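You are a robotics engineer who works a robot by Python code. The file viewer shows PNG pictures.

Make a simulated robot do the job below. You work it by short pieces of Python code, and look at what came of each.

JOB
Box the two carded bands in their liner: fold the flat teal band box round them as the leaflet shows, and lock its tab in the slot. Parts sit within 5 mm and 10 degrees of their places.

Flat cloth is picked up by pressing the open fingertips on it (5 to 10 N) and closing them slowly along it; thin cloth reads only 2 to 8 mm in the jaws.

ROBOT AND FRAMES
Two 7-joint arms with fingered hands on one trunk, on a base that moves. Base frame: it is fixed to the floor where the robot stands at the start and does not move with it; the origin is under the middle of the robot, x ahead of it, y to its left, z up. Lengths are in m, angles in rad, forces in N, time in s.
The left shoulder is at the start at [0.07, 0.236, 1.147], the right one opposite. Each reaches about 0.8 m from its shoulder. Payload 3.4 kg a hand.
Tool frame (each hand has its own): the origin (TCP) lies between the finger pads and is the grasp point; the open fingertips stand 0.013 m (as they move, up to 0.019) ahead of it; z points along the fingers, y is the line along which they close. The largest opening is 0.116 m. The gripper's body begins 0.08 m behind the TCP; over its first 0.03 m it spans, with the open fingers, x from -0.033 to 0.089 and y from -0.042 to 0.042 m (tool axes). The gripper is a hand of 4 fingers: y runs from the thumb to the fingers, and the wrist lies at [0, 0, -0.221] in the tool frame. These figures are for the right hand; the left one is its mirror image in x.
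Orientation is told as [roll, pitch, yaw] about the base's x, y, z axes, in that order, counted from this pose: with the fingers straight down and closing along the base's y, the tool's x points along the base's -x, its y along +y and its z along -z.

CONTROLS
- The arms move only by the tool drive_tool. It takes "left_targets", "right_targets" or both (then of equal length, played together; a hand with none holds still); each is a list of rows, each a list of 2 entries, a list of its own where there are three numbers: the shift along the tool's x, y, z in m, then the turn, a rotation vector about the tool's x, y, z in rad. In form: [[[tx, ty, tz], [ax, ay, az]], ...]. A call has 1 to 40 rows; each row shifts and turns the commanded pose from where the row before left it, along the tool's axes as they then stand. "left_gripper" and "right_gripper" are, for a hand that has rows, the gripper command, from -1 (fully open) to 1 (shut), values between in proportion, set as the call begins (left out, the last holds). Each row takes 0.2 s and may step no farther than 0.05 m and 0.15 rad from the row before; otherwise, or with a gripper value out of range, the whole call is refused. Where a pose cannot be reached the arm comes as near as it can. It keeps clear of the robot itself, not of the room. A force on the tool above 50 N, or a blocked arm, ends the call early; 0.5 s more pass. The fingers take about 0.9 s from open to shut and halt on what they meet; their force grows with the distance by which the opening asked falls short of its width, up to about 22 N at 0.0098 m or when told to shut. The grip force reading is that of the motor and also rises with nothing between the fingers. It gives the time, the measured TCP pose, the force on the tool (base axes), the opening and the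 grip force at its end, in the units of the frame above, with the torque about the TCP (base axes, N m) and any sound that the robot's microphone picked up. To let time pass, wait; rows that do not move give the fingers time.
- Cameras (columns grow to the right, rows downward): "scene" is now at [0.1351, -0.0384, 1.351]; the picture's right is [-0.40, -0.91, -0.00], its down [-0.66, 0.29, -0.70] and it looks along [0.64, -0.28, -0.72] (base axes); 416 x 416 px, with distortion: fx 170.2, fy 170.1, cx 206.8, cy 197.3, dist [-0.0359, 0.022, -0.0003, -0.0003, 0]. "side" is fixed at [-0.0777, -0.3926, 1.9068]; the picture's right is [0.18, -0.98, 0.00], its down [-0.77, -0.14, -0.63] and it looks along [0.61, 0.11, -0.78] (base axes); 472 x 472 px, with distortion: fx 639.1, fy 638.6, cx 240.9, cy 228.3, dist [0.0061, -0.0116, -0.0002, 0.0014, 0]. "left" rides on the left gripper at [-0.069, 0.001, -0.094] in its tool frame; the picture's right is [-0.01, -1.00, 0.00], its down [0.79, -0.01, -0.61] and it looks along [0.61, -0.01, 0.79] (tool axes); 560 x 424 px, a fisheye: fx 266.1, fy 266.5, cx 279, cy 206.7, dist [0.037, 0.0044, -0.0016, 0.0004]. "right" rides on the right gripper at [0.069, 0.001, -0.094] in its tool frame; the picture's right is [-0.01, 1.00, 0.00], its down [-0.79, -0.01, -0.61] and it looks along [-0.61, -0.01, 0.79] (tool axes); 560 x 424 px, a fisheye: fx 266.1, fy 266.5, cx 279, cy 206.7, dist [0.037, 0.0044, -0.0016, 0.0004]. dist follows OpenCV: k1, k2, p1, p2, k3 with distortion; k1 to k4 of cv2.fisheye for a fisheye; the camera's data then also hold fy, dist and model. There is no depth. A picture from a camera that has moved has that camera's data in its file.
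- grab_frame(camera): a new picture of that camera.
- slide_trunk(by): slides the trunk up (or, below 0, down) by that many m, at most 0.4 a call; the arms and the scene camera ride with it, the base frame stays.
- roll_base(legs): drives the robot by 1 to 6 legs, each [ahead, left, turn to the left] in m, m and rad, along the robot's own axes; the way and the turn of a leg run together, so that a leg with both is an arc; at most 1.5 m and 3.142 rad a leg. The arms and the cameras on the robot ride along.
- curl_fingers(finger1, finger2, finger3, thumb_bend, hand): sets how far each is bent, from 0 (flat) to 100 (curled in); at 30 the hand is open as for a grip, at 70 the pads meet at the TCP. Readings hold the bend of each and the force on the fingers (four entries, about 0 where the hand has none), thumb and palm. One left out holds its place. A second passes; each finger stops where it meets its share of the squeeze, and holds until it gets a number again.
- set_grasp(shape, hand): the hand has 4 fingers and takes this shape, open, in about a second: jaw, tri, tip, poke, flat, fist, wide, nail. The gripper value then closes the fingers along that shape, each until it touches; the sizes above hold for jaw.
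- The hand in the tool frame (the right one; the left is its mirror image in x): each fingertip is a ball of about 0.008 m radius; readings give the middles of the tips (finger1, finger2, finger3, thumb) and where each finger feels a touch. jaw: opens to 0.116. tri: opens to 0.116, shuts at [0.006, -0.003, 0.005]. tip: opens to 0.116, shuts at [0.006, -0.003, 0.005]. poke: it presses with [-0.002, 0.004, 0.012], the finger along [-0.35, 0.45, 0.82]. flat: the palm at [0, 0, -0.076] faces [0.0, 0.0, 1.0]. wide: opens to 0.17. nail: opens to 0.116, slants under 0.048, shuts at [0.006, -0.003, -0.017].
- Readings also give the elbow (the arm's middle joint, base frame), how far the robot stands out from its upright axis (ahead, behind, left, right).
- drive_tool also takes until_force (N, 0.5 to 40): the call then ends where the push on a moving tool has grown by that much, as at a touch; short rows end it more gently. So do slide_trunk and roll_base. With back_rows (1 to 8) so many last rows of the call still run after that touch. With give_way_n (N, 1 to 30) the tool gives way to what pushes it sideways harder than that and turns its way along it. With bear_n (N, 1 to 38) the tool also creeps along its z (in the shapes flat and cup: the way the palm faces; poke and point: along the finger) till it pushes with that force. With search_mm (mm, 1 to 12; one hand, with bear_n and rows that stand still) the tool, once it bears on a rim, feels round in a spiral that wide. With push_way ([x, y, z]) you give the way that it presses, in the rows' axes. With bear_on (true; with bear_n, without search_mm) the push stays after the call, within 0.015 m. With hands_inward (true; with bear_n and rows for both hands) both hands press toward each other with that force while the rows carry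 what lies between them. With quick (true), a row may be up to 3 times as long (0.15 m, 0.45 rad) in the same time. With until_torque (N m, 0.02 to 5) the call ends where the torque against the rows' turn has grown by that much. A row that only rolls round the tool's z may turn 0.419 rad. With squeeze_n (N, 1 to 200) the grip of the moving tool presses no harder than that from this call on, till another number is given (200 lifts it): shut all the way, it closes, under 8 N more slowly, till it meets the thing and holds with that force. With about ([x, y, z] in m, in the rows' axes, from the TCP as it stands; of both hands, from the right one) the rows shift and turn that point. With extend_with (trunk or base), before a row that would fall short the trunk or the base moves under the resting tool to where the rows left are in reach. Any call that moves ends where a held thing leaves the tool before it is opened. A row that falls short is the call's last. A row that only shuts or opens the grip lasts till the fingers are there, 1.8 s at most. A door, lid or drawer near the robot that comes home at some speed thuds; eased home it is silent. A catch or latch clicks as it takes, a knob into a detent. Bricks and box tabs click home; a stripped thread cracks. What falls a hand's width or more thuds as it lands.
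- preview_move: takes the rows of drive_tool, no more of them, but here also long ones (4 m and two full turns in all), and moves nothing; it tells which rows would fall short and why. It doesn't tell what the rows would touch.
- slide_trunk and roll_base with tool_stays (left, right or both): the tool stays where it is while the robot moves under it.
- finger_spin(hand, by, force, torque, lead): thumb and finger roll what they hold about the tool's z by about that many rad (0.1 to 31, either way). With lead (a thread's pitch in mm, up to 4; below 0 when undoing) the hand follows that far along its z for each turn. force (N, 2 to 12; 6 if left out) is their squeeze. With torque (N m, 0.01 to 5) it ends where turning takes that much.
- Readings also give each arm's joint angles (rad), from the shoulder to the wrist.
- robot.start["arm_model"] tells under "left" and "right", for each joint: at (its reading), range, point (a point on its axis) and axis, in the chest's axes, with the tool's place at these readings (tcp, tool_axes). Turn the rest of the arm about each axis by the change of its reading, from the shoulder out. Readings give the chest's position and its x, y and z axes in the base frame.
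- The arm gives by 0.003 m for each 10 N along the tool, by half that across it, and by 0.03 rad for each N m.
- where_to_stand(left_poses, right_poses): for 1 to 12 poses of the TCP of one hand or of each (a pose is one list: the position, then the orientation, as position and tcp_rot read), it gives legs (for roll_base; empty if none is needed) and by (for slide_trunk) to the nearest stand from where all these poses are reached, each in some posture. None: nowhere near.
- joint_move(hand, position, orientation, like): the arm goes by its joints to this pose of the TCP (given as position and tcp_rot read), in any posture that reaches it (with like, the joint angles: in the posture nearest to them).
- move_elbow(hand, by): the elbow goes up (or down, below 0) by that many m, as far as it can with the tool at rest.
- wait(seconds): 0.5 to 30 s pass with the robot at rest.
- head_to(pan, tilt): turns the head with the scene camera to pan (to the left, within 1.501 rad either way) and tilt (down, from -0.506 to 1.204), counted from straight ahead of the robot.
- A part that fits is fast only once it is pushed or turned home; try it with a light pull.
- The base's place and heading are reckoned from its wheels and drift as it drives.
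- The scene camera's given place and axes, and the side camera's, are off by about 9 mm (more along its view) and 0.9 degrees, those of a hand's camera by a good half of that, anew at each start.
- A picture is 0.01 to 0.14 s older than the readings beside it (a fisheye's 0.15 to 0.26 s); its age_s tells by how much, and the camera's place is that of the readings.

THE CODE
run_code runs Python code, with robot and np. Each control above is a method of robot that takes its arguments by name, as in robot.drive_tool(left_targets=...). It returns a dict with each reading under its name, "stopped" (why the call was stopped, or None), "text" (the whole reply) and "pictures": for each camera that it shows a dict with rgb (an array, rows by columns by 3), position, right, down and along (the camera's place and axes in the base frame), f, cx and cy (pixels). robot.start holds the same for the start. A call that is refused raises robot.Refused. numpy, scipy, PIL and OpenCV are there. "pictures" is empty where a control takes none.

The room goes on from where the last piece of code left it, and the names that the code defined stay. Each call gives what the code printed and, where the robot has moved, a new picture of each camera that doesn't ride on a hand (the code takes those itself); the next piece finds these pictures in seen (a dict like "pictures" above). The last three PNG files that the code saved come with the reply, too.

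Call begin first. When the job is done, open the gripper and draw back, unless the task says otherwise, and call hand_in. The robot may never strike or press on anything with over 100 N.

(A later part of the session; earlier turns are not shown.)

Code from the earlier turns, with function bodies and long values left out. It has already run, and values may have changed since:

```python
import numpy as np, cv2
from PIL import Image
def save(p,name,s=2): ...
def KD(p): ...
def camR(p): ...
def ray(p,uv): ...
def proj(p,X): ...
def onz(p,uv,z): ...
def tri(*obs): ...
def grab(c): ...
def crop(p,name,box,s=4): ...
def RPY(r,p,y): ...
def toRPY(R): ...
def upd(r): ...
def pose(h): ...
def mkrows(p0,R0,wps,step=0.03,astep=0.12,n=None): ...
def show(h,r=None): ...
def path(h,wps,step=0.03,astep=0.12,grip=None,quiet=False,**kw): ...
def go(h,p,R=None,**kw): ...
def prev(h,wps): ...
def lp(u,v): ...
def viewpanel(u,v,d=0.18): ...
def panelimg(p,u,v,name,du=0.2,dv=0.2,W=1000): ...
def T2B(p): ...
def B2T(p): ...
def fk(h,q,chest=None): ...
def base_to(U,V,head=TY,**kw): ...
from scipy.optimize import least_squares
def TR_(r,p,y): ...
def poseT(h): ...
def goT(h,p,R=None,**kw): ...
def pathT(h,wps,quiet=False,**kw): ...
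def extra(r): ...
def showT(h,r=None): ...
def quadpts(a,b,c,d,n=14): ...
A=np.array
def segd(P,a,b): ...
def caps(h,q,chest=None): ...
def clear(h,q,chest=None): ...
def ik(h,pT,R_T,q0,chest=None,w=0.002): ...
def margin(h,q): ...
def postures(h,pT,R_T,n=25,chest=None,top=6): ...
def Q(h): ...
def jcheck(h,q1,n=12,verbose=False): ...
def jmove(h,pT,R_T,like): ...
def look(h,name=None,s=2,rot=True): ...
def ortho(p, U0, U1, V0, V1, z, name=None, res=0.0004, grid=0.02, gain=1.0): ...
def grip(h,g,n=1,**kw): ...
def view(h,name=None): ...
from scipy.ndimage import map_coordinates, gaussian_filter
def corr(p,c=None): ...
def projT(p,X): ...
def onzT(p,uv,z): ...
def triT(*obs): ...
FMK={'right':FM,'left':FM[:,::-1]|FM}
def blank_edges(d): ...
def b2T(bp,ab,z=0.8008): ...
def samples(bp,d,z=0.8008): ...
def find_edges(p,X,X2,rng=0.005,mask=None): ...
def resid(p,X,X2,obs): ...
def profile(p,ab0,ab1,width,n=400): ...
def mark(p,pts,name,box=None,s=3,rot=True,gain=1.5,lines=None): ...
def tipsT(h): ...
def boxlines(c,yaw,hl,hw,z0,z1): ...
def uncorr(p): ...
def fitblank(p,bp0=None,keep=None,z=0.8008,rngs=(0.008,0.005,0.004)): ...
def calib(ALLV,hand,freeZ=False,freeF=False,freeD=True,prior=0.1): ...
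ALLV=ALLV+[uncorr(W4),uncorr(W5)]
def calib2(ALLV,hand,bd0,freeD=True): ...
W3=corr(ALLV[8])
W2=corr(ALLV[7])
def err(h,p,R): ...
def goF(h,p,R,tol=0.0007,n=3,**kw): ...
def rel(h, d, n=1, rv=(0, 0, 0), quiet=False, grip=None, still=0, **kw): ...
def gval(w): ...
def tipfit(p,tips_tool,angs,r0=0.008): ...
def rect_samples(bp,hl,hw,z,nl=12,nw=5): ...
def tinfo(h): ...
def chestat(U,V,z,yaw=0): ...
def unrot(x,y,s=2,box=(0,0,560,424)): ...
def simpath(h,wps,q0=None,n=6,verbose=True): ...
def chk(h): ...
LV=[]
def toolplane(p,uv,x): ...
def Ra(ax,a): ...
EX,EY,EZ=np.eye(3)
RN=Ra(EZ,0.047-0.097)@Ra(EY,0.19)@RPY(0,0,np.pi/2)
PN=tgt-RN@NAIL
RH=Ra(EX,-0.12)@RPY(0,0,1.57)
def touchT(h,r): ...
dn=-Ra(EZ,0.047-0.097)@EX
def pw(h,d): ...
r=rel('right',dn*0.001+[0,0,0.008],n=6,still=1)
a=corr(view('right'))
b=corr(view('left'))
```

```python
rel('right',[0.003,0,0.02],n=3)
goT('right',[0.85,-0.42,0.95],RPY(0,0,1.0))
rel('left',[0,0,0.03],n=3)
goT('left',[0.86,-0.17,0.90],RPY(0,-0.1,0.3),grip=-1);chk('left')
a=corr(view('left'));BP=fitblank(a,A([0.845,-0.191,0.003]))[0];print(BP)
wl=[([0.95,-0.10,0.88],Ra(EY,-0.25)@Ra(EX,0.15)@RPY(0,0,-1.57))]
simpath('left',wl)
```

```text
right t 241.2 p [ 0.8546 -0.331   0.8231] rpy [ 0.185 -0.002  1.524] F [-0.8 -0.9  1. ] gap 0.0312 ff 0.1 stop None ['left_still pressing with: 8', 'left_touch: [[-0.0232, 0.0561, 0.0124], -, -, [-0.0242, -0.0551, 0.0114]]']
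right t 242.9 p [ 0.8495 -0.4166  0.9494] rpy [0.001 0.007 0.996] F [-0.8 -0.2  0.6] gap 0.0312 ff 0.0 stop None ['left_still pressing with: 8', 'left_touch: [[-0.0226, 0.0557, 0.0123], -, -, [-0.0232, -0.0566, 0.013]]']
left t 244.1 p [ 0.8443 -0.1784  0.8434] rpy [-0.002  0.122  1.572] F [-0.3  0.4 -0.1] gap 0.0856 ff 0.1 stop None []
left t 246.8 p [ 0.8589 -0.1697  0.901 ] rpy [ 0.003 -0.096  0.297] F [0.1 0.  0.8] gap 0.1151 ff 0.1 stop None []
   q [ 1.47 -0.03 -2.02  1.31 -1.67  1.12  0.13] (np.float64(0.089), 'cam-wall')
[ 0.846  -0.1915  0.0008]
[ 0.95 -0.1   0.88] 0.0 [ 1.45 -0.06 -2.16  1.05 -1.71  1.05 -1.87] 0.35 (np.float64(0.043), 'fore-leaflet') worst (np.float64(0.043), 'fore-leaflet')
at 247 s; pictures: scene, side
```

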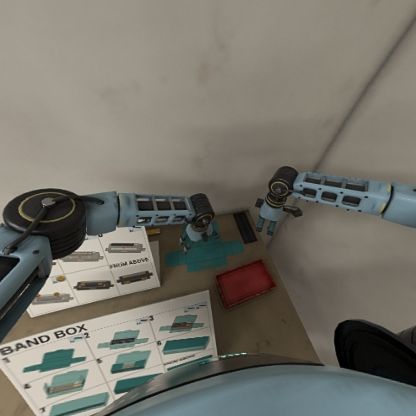

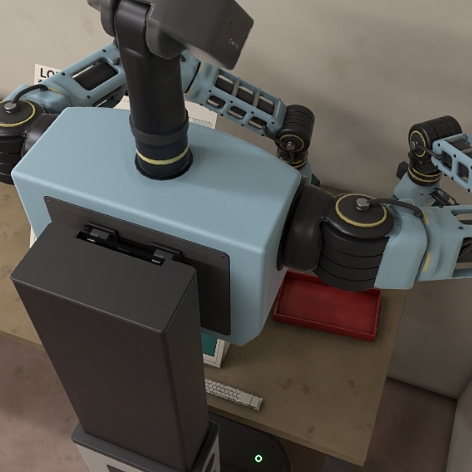

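```python
goT('left',[0.80,-0.15,1.15],RPY(0,-0.3,0));goT('left',[0.74,0.15,1.25],RPY(0,-0.3,0));chk('left')
upd(robot.set_grasp(shape='jaw',hand='right'))
R1=Ra(EY,-0.15)@Ra(EX,0.25)@RPY(0,0,1.57)
simpath('right',[([0.90,-0.25,0.92],RPY(0,0,1.57)),([0.93,-0.08,0.87],R1)])
goT('right',[0.90,-0.25,0.92],RPY(0,0,1.57));goT('right',[0.93,-0.08,0.87],R1);chk('right')
Y1=corr(view('right'));mark(Y1,None,'a.png',s=2,gain=1.6)
ortho(Y1,0.92,1.06,-0.06,0.18,0.803,'b.png',res=0.0002,gain=1.8,grid=0.01)
```

```text
left t 249.6 p [ 0.7991 -0.1486  1.1506] rpy [-0.001 -0.305 -0.003] F [-0.5 -0.2 -0.1] gap 0.1151 ff 0.1 stop None []
left t 253.1 p [0.7412 0.1496 1.2483] rpy [ 0.002 -0.298  0.001] F [ 0.8  0.1 -0.1] gap 0.1151 ff 0.1 stop None []
   q [ 2.21  1.44 -1.51  2.43 -1.23  1.79 -0.55] (np.float64(0.188), 'fing-leaflet')
[ 0.9  -0.25  0.92] 0.0 [ 1.32  0.59 -1.72  1.53 -1.77  1.28  1.  ] 0.73 (np.float64(0.056), 'wrist-wall') worst (np.float64(0.056), 'wrist-wall')
[ 0.93 -0.08  0.87] 0.0 [ 1.17  0.18 -1.69  1.16 -1.88  0.96  1.05] 0.58 (np.float64(0.057), 'wrist-wall') worst (np.float64(0.056), 'wrist-wall')
right t 255.9 p [ 0.8987 -0.2476  0.9192] rpy [-0.001 -0.001  1.572] F [ 0.4 -0.7 -0.3] gap 0.1161 ff 0.1 stop None []
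right t 258.5 p [ 0.9276 -0.0828  0.873 ] rpy [-0.159 -0.249  1.61 ] F [ 1.  -0.9 -0.8] gap 0.1161 ff 0.1 stop None []
   q [ 1.17  0.21 -1.68  1.21 -1.91  0.97  1.08] (np.float64(0.062), 'wrist-wall')
at 259 s; pictures: scene, side, a.png, b.png
```

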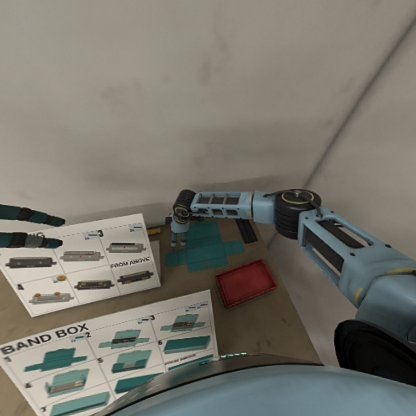

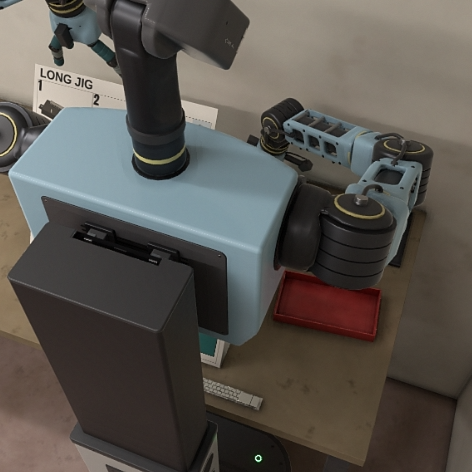

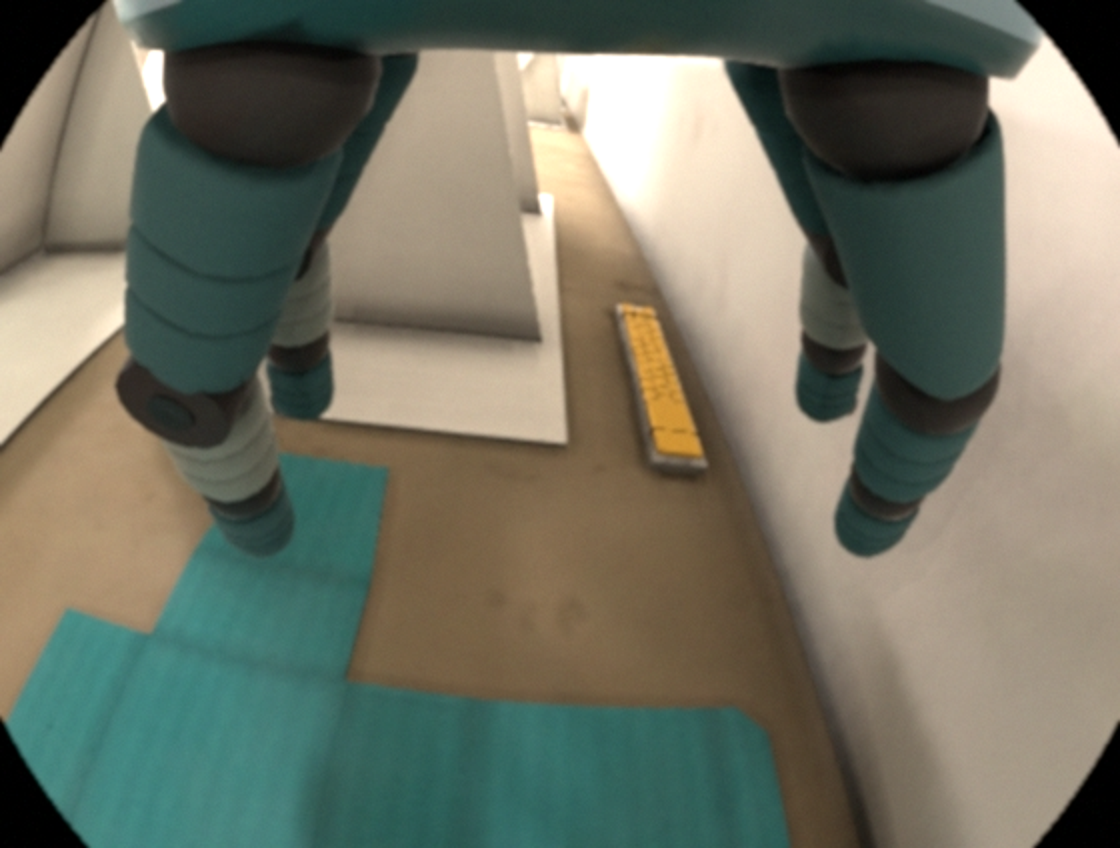

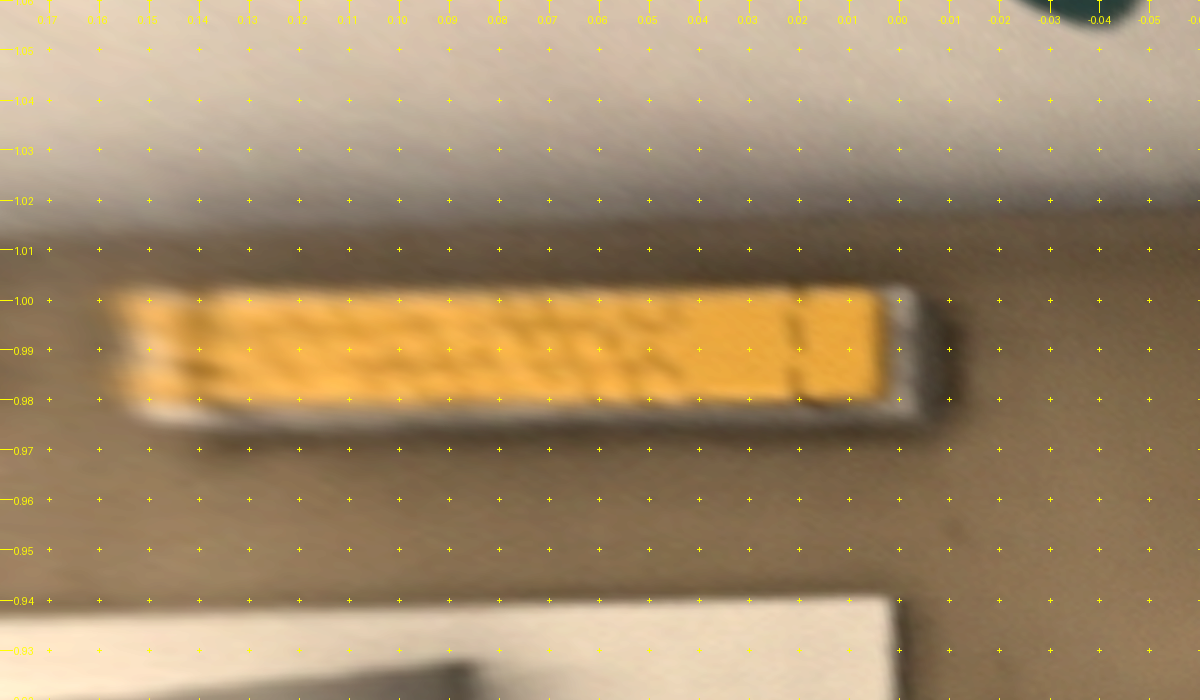

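```python
print('wall foot',onzT(corr(ALLV[6]),[unrot(722,657)],0),onzT(W3,[unrot(722,654)],0),onzT(W2,[unrot(645,690),unrot(650,840)],0))
L0v=corr(LV[0])
for z in (0.803,0.807):
    a=ortho(L0v,0.96,1.02,-0.02,0.07,z,None,res=0.00015,gain=1.8);b=ortho(Y1,0.96,1.02,-0.02,0.07,z,None,res=0.00015,gain=1.8)
    Image.fromarray(np.hstack([a,b])).save(f'z{int(z*1000)}.png')
mark(Y1,None,'c.png',box=(190,170,270,280),s=9,gain=1.6)
```

```text
wall foot [[ 1.0386 -0.7122  0.    ]] [[ 1.0377 -0.715   0.    ]] [[ 1.0383 -0.3522  0.    ]
 [ 1.034  -0.6067  0.    ]]
at 259 s; pictures: z803.png, z807.png, c.png
```

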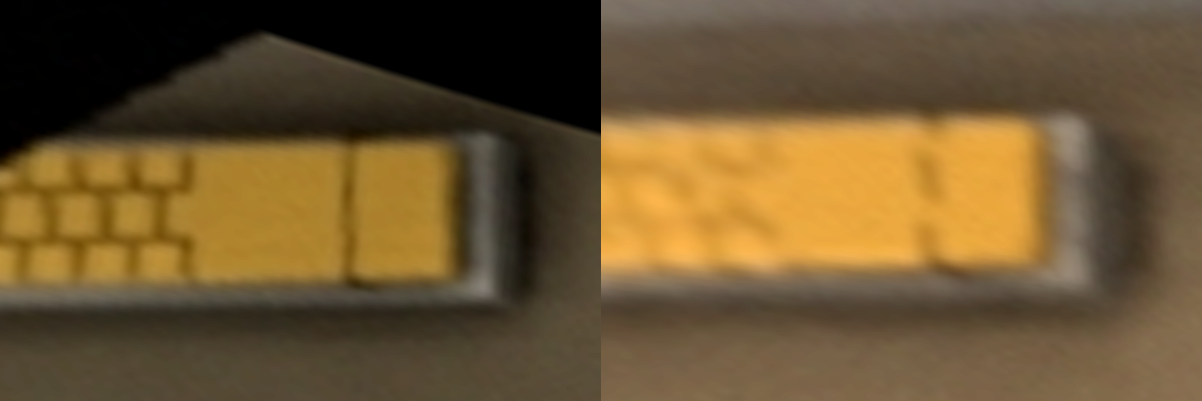

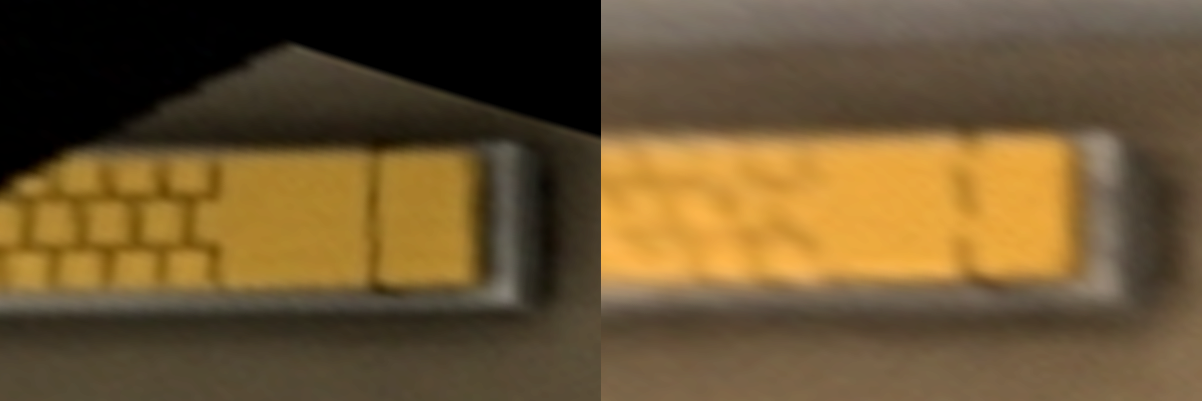

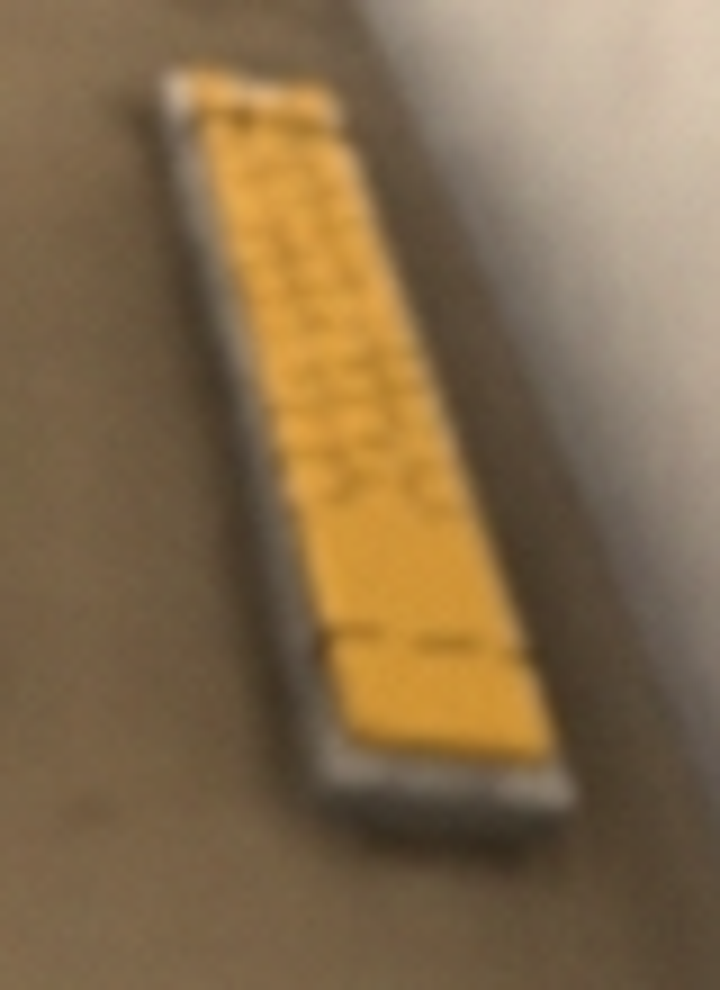

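```python
WALLU=1.034
goT('right',[0.90,-0.25,0.92],RPY(0,0,1.2));goT('right',[0.925,-0.398,0.86],RPY(0,0,0.03))
def fitrect(p,bp0,hl,hw,z,sigf,inside_hi=True,rngs=(0.008,0.004,0.003),mask=None,freeD=False,keep=None,contrast=8):
    im=p['rgb'].astype(float);sig=gaussian_filter(sigf(im),0.7);mask=FMK[p['hand']] if mask is None else mask
    x=np.r_[bp0,hl,hw]
    for rng in rngs:
        X,X2=rect_samples(x[:3],x[3],x[4],z);ts=np.linspace(-rng,rng,41);o=[]
        for i,(a,b) in enumerate(zip(X,X2)):
            if keep is not None and not keep(i): continue
            uv=projT(p,a+ts[:,None]*(b-a)/0.001)
            if uv[:,0].min()<3 or uv[:,0].max()>556 or uv[:,1].min()<3 or uv[:,1].max()>420: continue
            if mask[uv[:,1].astype(int),uv[:,0].astype(int)].any(): continue
            v=map_coordinates(sig,[uv[:,1],uv[:,0]],order=1);hi,lo=v[:4].mean(),v[-4:].mean()
            if hi-lo<contrast: continue
            mid=(hi+lo)/2;k=np.where((v[:-1]>=mid)&(v[1:]<mid))[0]
            if len(k)==0: continue
            k=k[-1];t=(v[k]-mid)/(v[k]-v[k+1]);o.append((i,uv[k]+(uv[k+1]-uv[k])*t))
        x0=x.copy()
        s=least_squares(lambda y:np.r_[resid(p,*rect_samples(y[:3],y[3],y[4],z),o),(y-x0)*[0.01,0.01,0.001,0.01 if freeD else 100,0.01 if freeD else 100]],x,loss='soft_l1',f_scale=0.0004,x_scale=0.001);x=s.x
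    return x,len(o),round(float(np.std(s.fun)),5)
darkT=lambda im:-(im[...,0]-im[...,2])   # liner against brown table
darkB=lambda im:-(im[...,1]-im[...,0])   # liner against teal card
a=corr(view('right'));print(fitrect(a,A([0.933,-0.398,0.03]),0.0795,0.0297,0.8062,darkT,freeD=True))
LP=fitrect(a,A([0.933,-0.398,0.03]),0.0795,0.0297,0.8062,darkT)[0][:3];print(LP)
mark(a,None,'a.png',s=2,gain=1.8,lines=boxlines(LP[:2],LP[2],0.0795,0.0297,0.8,0.8062))
print('table edge',onzT(a,[unrot(700,420),unrot(760,700)],0.8))
ortho(a,0.84,1.04,-0.49,-0.35,0.8,'b.png',res=0.00025,gain=2,grid=0.01)
```

```text
right t 260.9 p [ 0.905  -0.2469  0.9198] rpy [ 0.004 -0.002  1.198] F [0.2 1.1 0.3] gap 0.1161 ff 0.0 stop None []
right t 263.5 p [ 0.922  -0.4035  0.8587] rpy [0.003 0.002 0.033] F [ 0.4 -0.3  0.1] gap 0.1161 ff 0.1 stop None []
(array([ 0.9344, -0.3981,  0.0343,  0.0805,  0.0302]), 34, 0.0001)
[ 0.9343 -0.3981  0.0344]
table edge [[ 0.9761 -0.4523  0.8   ]
 [ 0.8784 -0.4599  0.8   ]]
at 264 s; pictures: scene, side, a.png, b.png
```

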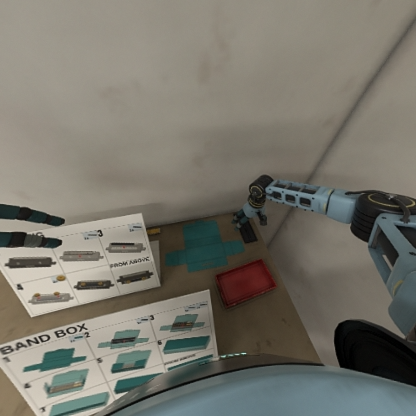

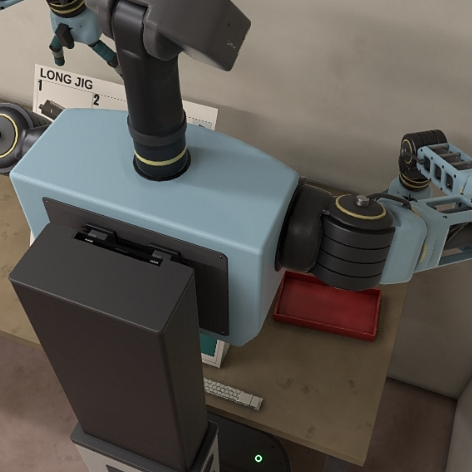

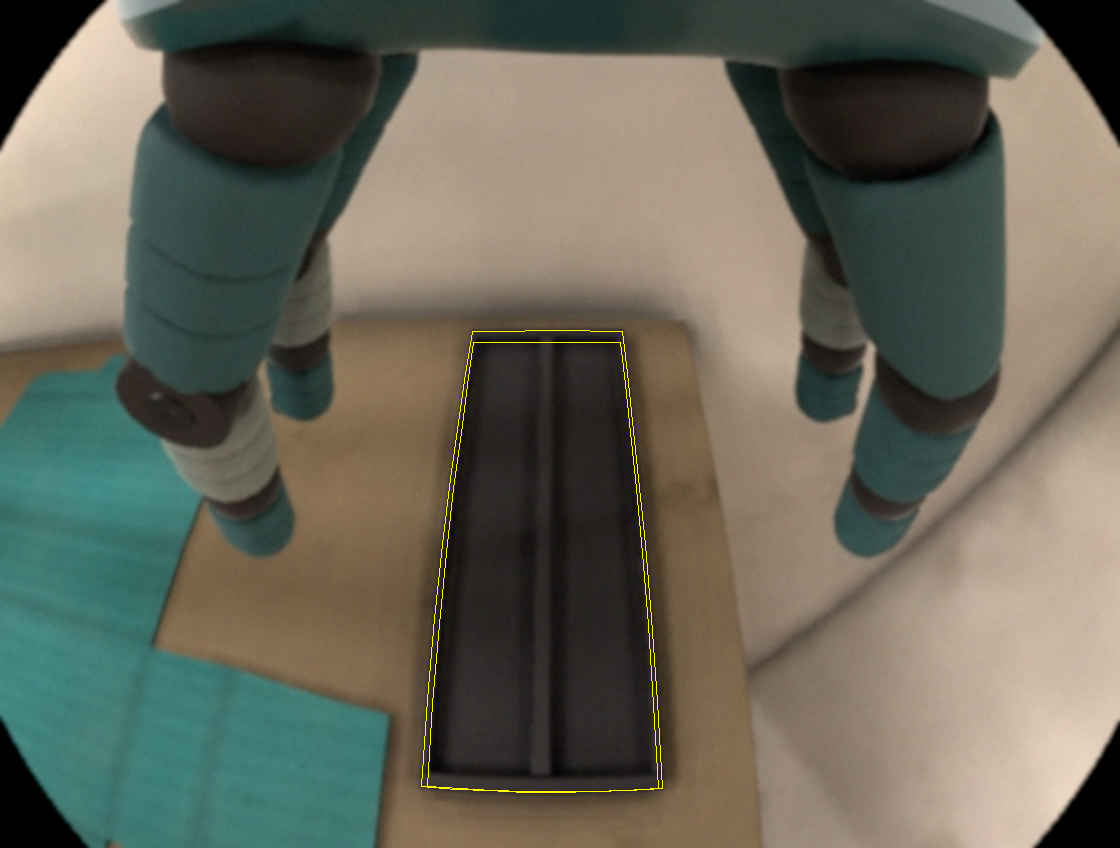

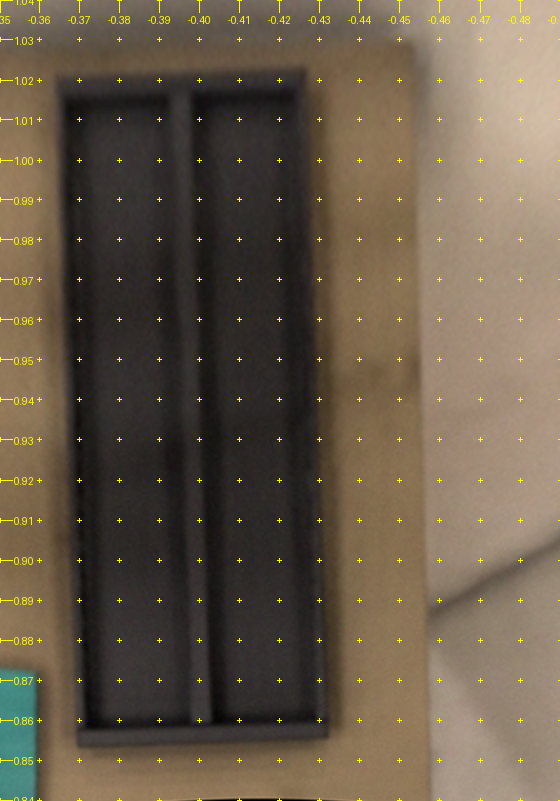

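```python
RL=RPY(0,0,LP[2])
goF('right',[LP[0],LP[1],0.826],RL,grip=gval(0.070))
r=rel('right',[0,0,-0.015],n=15,until_force=2)
r=grip('right',1,n=6,squeeze_n=2.0,bear_n=1.5);tinfo('right')
r=rel('right',[-0.006,-0.006,0],n=20,rv=[0,0,np.pi/2-LP[2]],bear_n=1.5);tinfo('right')
a=corr(view('right'));mark(a,None,'a.png',s=2,gain=1.8)
```

```text
right t 267.0 p [ 0.9346 -0.3984  0.8266] rpy [0.    0.001 0.033] F [ 0.3 -0.7  0.1] gap 0.0682 ff 0.0 stop None []
right t 270.7 p [ 0.9346 -0.398   0.8124] rpy [0.    0.001 0.033] F [ 0.1  0.6 -0.4] gap 0.0682 ff 0.1 stop stopped in row 15 (right hand): the force on the tool changed by as much as was asked; the commanded pose now lies on the row's line, as far along as the tool got ["stopped in row 15 (right hand): the force on the tool changed by as much as was asked; the commanded pose now lies on the row's line, as far along as the tool got"]
right t 273.1 p [ 0.9343 -0.3982  0.8139] rpy [0.    0.001 0.033] F [0.3 0.8 0.6] gap 0.0564 ff 2.8 stop None ['left_mean force: [0.17, 0.0, -0.05]', 'right_mean force: [0.29, -0.07, 2.01]', 'right_touch: [[0.0191, 0.029, 0.0075], [-0.0189, 0.0297, 0.0069], [-0.0192, -0.0305, 0.0069], [0.0189, -0.0299, 0.0068]]']
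  tips [[0.9145, -0.3617, 0.8093], [0.9525, -0.3615, 0.8088], [0.9542, -0.4333, 0.8092], [0.9165, -0.4354, 0.8091]] ff [1.6, 1.7, 1.4, 0.0, 1.7, 0.0]
right t 277.6 p [ 0.9302 -0.4047  0.8138] rpy [0.002 0.004 1.568] F [-0.5 -0.4  1.2] gap 0.0563 ff 2.2 stop None ['right_touch: [[0.0187, 0.0311, 0.0069], [-0.0182, 0.0303, 0.0075], [-0.0191, -0.0314, 0.0084], [0.0175, -0.0298, 0.0068]]']
  tips [[0.893, -0.4233, 0.8093], [0.8945, -0.3855, 0.8086], [0.966, -0.3862, 0.809], [0.9667, -0.4239, 0.809]] ff [1.8, 1.6, 2.1, 0.0, 1.6, 0.0]
at 278 s; pictures: scene, side, a.png
```

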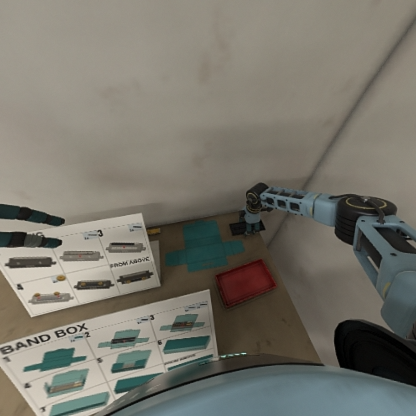

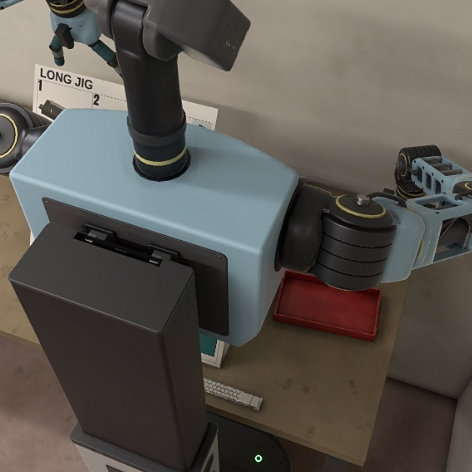

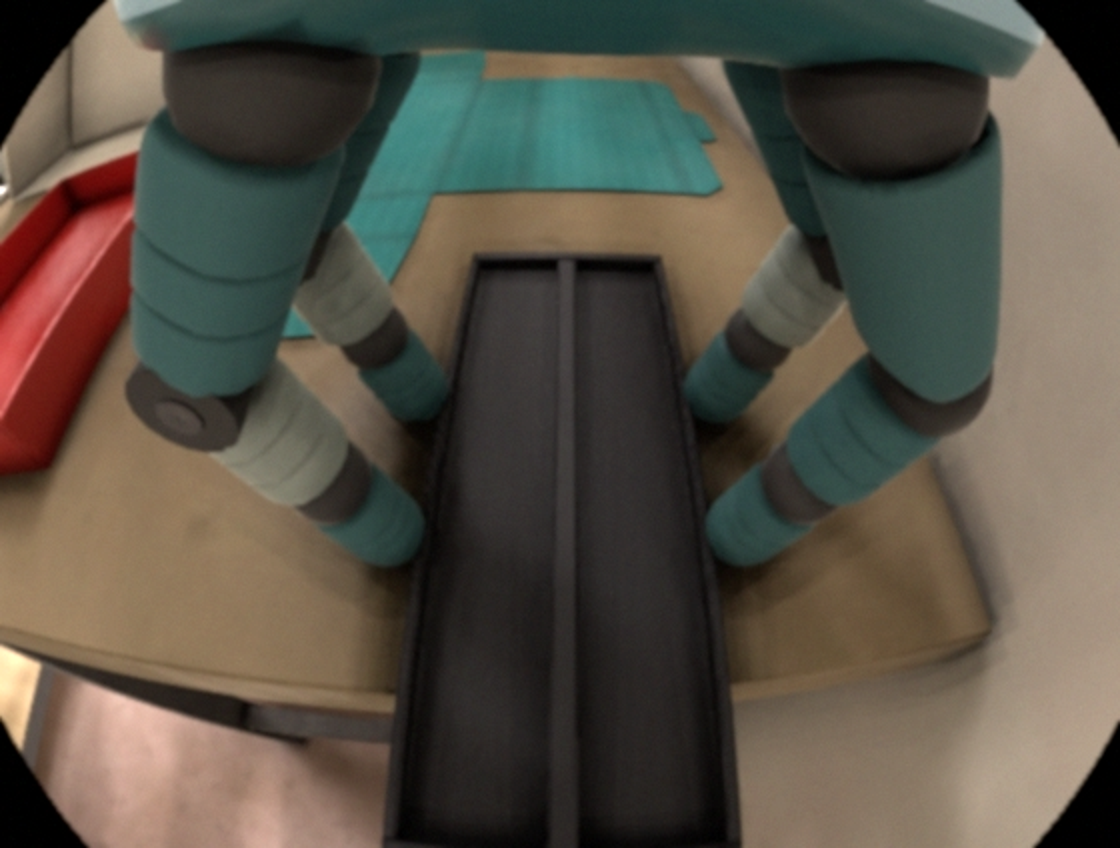

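```python
r=rel('right',[0,-0.028,0],n=10,bear_n=1.5);tinfo('right')
grip('right',gval(0.072),n=3)
rel('right',[0,0,0.015],n=3)
goF('right',[0.93,-0.482,0.835],RPY(0,0,np.pi/2))
a=corr(view('right'))
keep=lambda i: True
mark(a,tipsT('right'),'a.png',s=2,gain=1.8,lines=boxlines((0.93,-0.4327),np.pi/2,0.080,0.030,0.8,0.8062))
ortho(a,0.87,1.0,-0.53,-0.33,0.8062,'b.png',res=0.0002,gain=2,grid=0.01)
```

```text
right t 280.6 p [ 0.9291 -0.4327  0.8144] rpy [0.002 0.004 1.568] F [-0.3  0.6  2.1] gap 0.0563 ff 1.8 stop None ['right_touch: [[0.0189, 0.0301, 0.0069], [-0.0186, 0.0291, 0.0078], [-0.0191, -0.0316, 0.008], [0.0174, -0.0295, 0.0079]]']
  tips [[0.8919, -0.4512, 0.8099], [0.8934, -0.4134, 0.8092], [0.9649, -0.4141, 0.8096], [0.9656, -0.4518, 0.8096]] ff [1.6, 1.7, 1.9, 0.0, 1.9, 0.0]
right t 281.9 p [ 0.9291 -0.4328  0.8141] rpy [0.003 0.004 1.568] F [-0.1 -0.3  0.2] gap 0.0725 ff 0.1 stop None ['left_mean force: [-0.03, 0.12, 0.02]', 'right_mean force: [-0.02, 0.26, 1.02]']
right t 283.1 p [ 0.9303 -0.431   0.8291] rpy [0.003 0.004 1.568] F [0.5 0.2 0.2] gap 0.072 ff 0.1 stop None []
right t 286.6 p [ 0.9294 -0.4813  0.835 ] rpy [-0.003 -0.001  1.568] F [ 0.5  0.3 -0.1] gap 0.072 ff 0.1 stop None []
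at 287 s; pictures: scene, side, a.png, b.png
```

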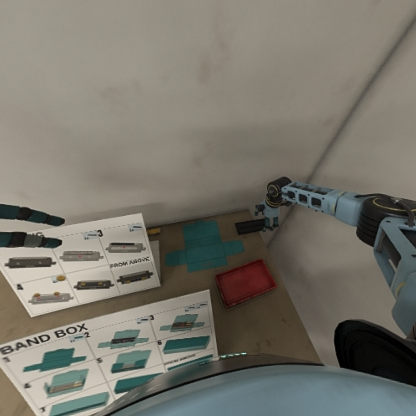

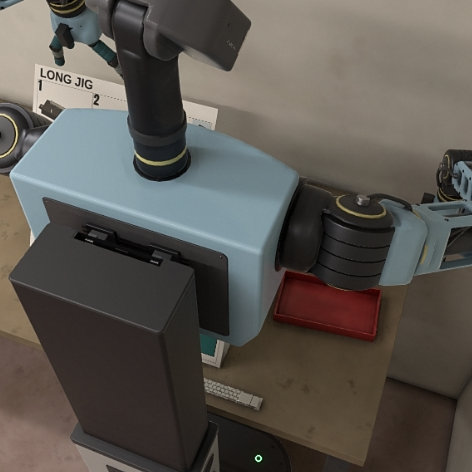

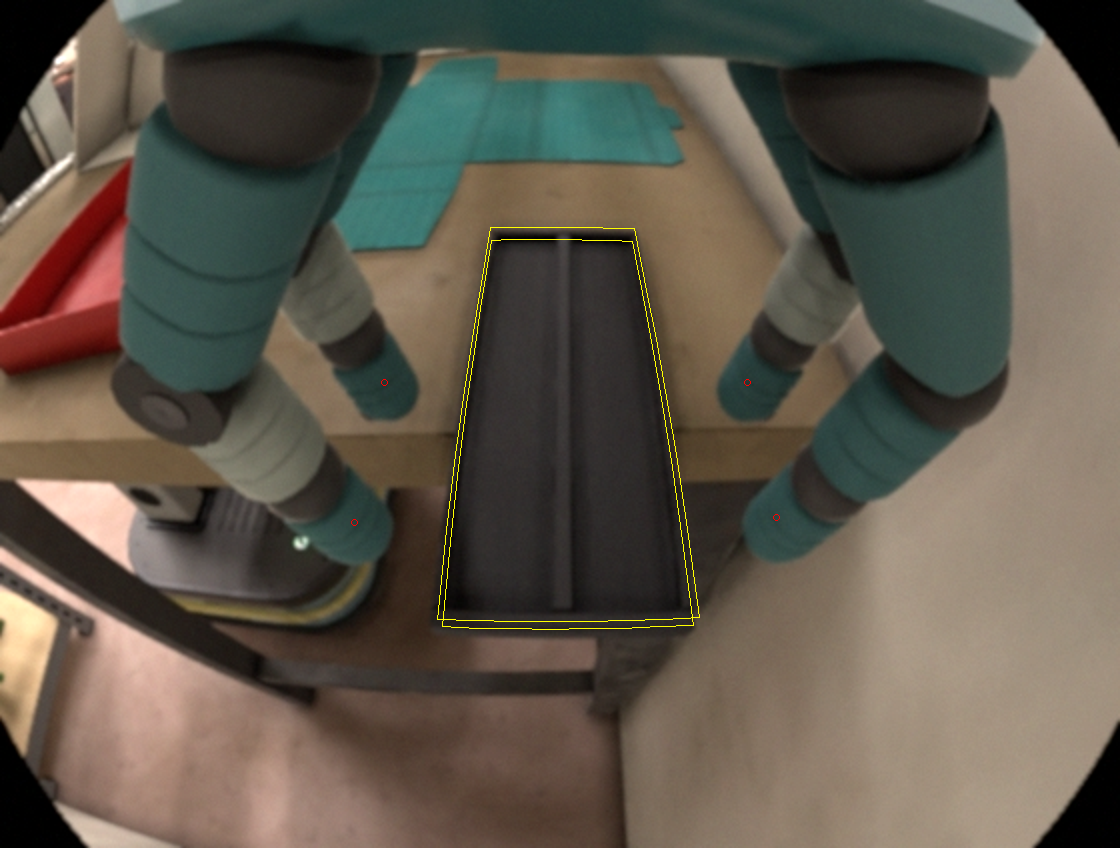

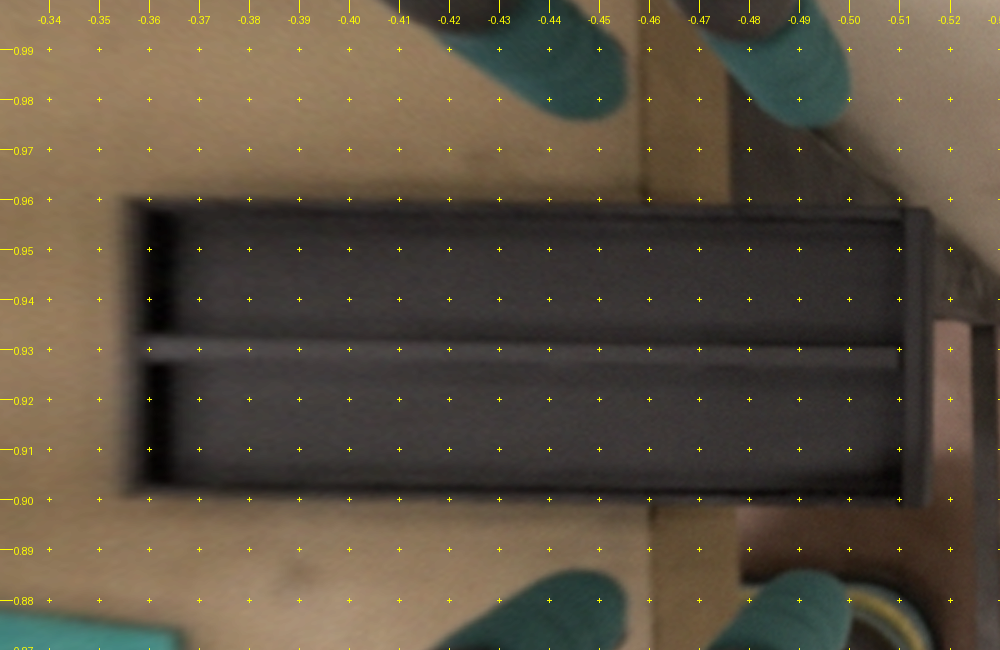

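```python
RG=RPY(0,0,np.pi/2-0.008)
goF('right',[0.929,-0.484,0.820],RG)
r=rel('right',[0,0,0.8085-poseT('right')[0][2]],n=8,until_force=2);tinfo('right')
if not r['stopped']:
    r=grip('right',1,n=5,squeeze_n=4);tinfo('right')
    r=rel('right',[0,0.004,0.02],n=5);tinfo('right')
a=corr(view('right'));p,R=poseT('right')
mark(a,tipsT('right'),'a.png',s=2,gain=1.8,lines=boxlines((p[0],p[1]+0.0505),np.pi/2-0.008,0.080,0.030,p[2]-0.0085,p[2]-0.0023))
```

```text
right t 289.6 p [ 0.9294 -0.4843  0.8203] rpy [-0.002 -0.004  1.562] F [ 1.   0.1 -0.3] gap 0.072 ff 0.0 stop None []
right t 291.6 p [ 0.9291 -0.4842  0.8088] rpy [-0.003 -0.004  1.562] F [ 0.1 -0.3  0.1] gap 0.072 ff 0.1 stop None []
  tips [[0.8852, -0.5029, 0.8034], [0.8848, -0.4646, 0.8036], [0.9746, -0.4651, 0.8042], [0.9725, -0.5028, 0.8042]] ff [0.0, 0.1, 0.0, 0.0, 0.0, 0.0]
right t 293.6 p [ 0.9292 -0.4842  0.8085] rpy [-0.003 -0.002  1.562] F [ 0.2  0.1 -0.9] gap 0.0558 ff 4.3 stop None ['left_mean force: [-0.12, 0.11, -0.11]', 'right_mean force: [-0.08, 0.2, -0.13]', 'right_touch: [[0.0186, 0.0292, 0.005], [-0.0193, 0.0302, 0.0047], [-0.0188, -0.0295, 0.004], [0.0189, -0.0295, 0.0036]]']
  tips [[0.8933, -0.5027, 0.8031], [0.8924, -0.4649, 0.804], [0.9657, -0.4664, 0.8039], [0.9655, -0.5034, 0.8045]] ff [3.5, 3.5, 3.5, 0.1, 3.5, 0.0]
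right t 295.0 p [ 0.9298 -0.4788  0.8279] rpy [-0.003 -0.002  1.562] F [-0.8  0.1 -0.1] gap 0.0558 ff 3.6 stop None ['right_touch: [[0.0196, 0.0299, 0.0052], [-0.0187, 0.0303, 0.0049], [-0.0189, -0.0301, 0.0039], [0.0193, -0.0297, 0.0035]]']
  tips [[0.8939, -0.4973, 0.8225], [0.893, -0.4595, 0.8234], [0.9664, -0.461, 0.8233], [0.9661, -0.498, 0.8239]] ff [3.5, 3.5, 3.4, 0.0, 3.5, 0.1]
at 296 s; pictures: scene, side, a.png
```

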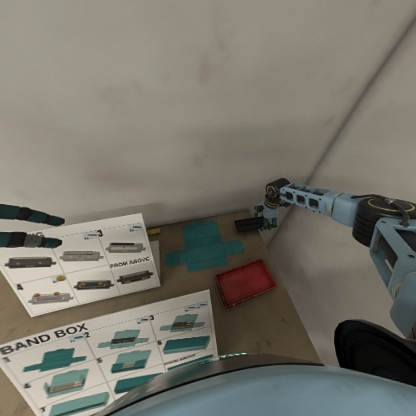

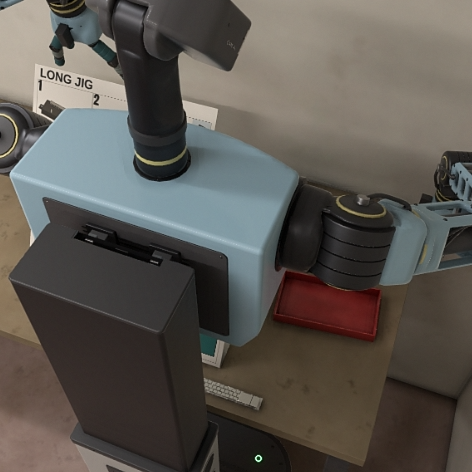

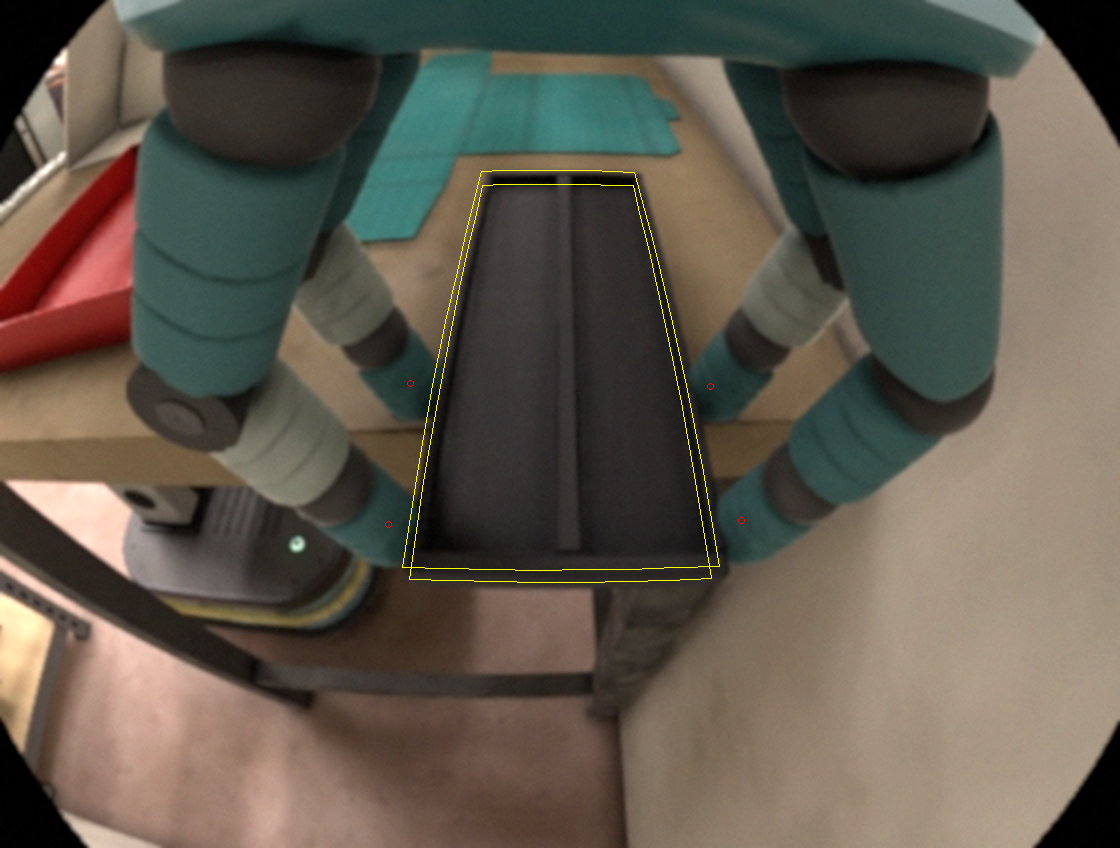

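```python
RG=RPY(0,0,np.pi/2+BP[2])
goT('right',[0.8465,-0.2415,0.835],RG,quiet=True)
goF('right',[0.8465,-0.2415,0.819],RG,n=2);tinfo('right')
a=corr(view('right'));p,R=poseT('right')
bp=fitblank(a,keep=lambda i:True);print(bp)
zt=p[2]-0.0023
print(fitrect(a,A([p[0],p[1]+0.05,np.pi/2]),0.080,0.030,zt,darkB,mask=np.zeros((424,560),np.uint8),keep=lambda i:True))
FLOOR=[[-0.0326,-0.0817],[0.0337,-0.0817],[0.0337,0.0817],[-0.0326,0.0817],[-0.0326,-0.0817]]
mark(a,None,'a.png',s=2,gain=1.8,lines=[b2T(bp[0],FLOOR,0.8012),b2T(bp[0],FLOOR,zt)])
```

```text
right t 300.0 p [ 0.8479 -0.2414  0.8206] rpy [0.001 0.008 1.566] F [-0.3  0.1 -0.2] gap 0.0559 ff 4.1 stop None ['right_touch: [[0.0193, 0.0301, 0.005], [-0.0189, 0.0294, 0.0047], [-0.0197, -0.0301, 0.0049], [0.0194, -0.0307, 0.0039]]']
  tips [[0.8121, -0.2602, 0.8155], [0.811, -0.2224, 0.8161], [0.8844, -0.2236, 0.8157], [0.8843, -0.2606, 0.8166]] ff [3.6, 3.4, 3.4, 0.1, 3.5, 0.0]
(array([ 0.8468, -0.192 , -0.0027]), 46, 0.00033)
(array([ 0.8493, -0.1937,  1.5642,  0.08  ,  0.03  ]), 29, 0.00022)
at 301 s; pictures: scene, side, a.png
```

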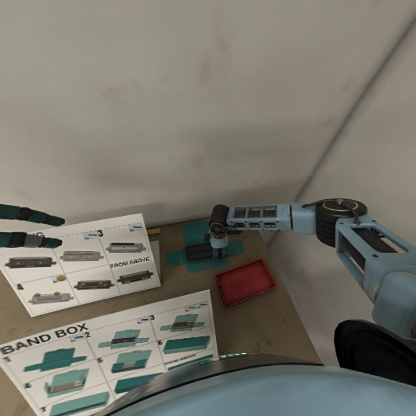

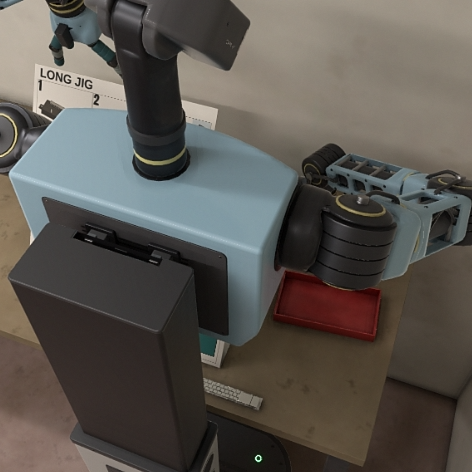

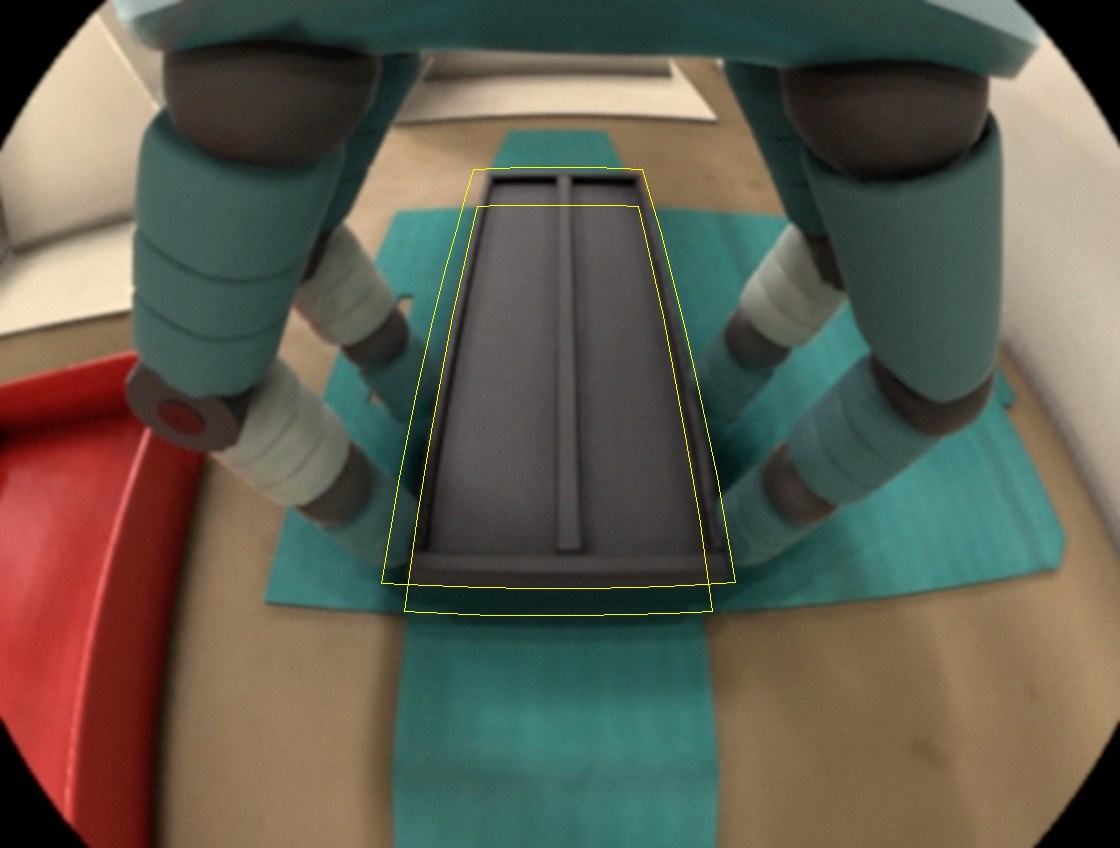

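```python
r=rel('right',[-0.002,0,0],n=1)
r=rel('right',[0,0,-0.008],n=8,until_force=1.5);tinfo('right')
def linerfit(a,c0,z0,H=0.0062,hl=0.080,hw=0.030,freeD=False,rngs=(0.005,0.003,0.0025),mask=None):
    # silhouette fit: far edges at top height, edges facing the camera at the bottom
    im=a['rgb'].astype(float);sig=gaussian_filter(darkB(im),0.7);cam=B2T(a['position']);x=np.r_[c0,hl,hw]
    def smp(x):
        X,X2=rect_samples(x[:3],x[3],x[4],z0+H);face=((X2-X)*(cam-X)).sum(1)>0;X[face,2]=z0;X2[face,2]=z0;return X,X2
    def rs(x,o):
        X,X2=smp(x);out=[]
        for i,uv in o: out.append((onzT(a,[uv],X[i,2])[0]-X[i])@(X2[i]-X[i])/0.001)
        return A(out)
    for rng in rngs:
        X,X2=smp(x);ts=np.linspace(-rng,rng,41);o=[]
        for i in range(len(X)):
            uv=projT(a,X[i]+ts[:,None]*(X2[i]-X[i])/0.001)
            if uv[:,0].min()<3 or uv[:,0].max()>556 or uv[:,1].min()<3 or uv[:,1].max()>420: continue
            if mask is not None and mask[uv[:,1].astype(int),uv[:,0].astype(int)].any(): continue
            v=map_coordinates(sig,[uv[:,1],uv[:,0]],order=1);hi,lo=v[:4].mean(),v[-4:].mean()
            if hi-lo<12 or hi<-8: continue
            k=np.where((v[:-1]>=(hi+lo)/2)&(v[1:]<(hi+lo)/2))[0]
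            if len(k): k=k[-1];o.append((i,uv[k]+(uv[k+1]-uv[k])*(v[k]-(hi+lo)/2)/(v[k]-v[k+1])))
        x0=x.copy();w=0.01 if freeD else 100
        s=least_squares(lambda y:np.r_[rs(y,o),(y-x0)*[0.01,0.01,0.001,w,w]],x,loss='soft_l1',f_scale=0.0004,x_scale=0.001);x=s.x
    return x,len(o),round(float(np.std(s.fun)),5)
a=corr(view('right'));p,R=poseT('right');bp=fitblank(a);print(bp)
lf=linerfit(a,A([p[0],p[1]+0.05,np.pi/2]),p[2]-0.0085,freeD=True);print(lf)
mark(a,None,'a.png',s=2,gain=1.8,lines=[b2T(bp[0],FLOOR,0.8012)]+boxlines(lf[0][:2],lf[0][2],lf[0][3],lf[0][4],p[2]-0.0085,p[2]-0.0023))
```

```text
right t 301.1 p [ 0.8456 -0.2421  0.8213] rpy [0.001 0.008 1.566] F [-0.  -0.5 -0.5] gap 0.0559 ff 3.9 stop None ['right_touch: [[0.0185, 0.0305, 0.0039], [-0.0192, 0.0303, 0.0053], [-0.0196, -0.0303, 0.0042], [0.0193, -0.0305, 0.0045]]']
right t 303.5 p [ 0.8471 -0.2405  0.8146] rpy [0.001 0.006 1.568] F [ 0.4 -0.1  2.7] gap 0.0559 ff 3.9 stop stopped in row 8 (right hand): the force on the tool changed by as much as was asked; the commanded pose now lies on the row's line, as far along as the tool got ['right_touch: [[0.0197, 0.0298, 0.0051], [-0.0186, 0.0322, 0.0055], [-0.0187, -0.0333, 0.0063], [0.019, -0.0304, 0.0032]]', "stopped in row 8 (right hand): the force on the tool changed by as much as was asked; the commanded pose now lies on the row's line, as far along as the tool got"]
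  tips [[0.8113, -0.2593, 0.8094], [0.8101, -0.2215, 0.8101], [0.8835, -0.2225, 0.8098], [0.8835, -0.2595, 0.8106]] ff [3.4, 4.3, 4.6, 0.0, 3.6, 0.1]
(array([ 0.8446, -0.1909, -0.0064]), 46, 0.0004)
(array([ 0.8457, -0.1909,  1.562 ,  0.0804,  0.0307]), 25, 0.0001)
at 304 s; pictures: scene, side, a.png
```

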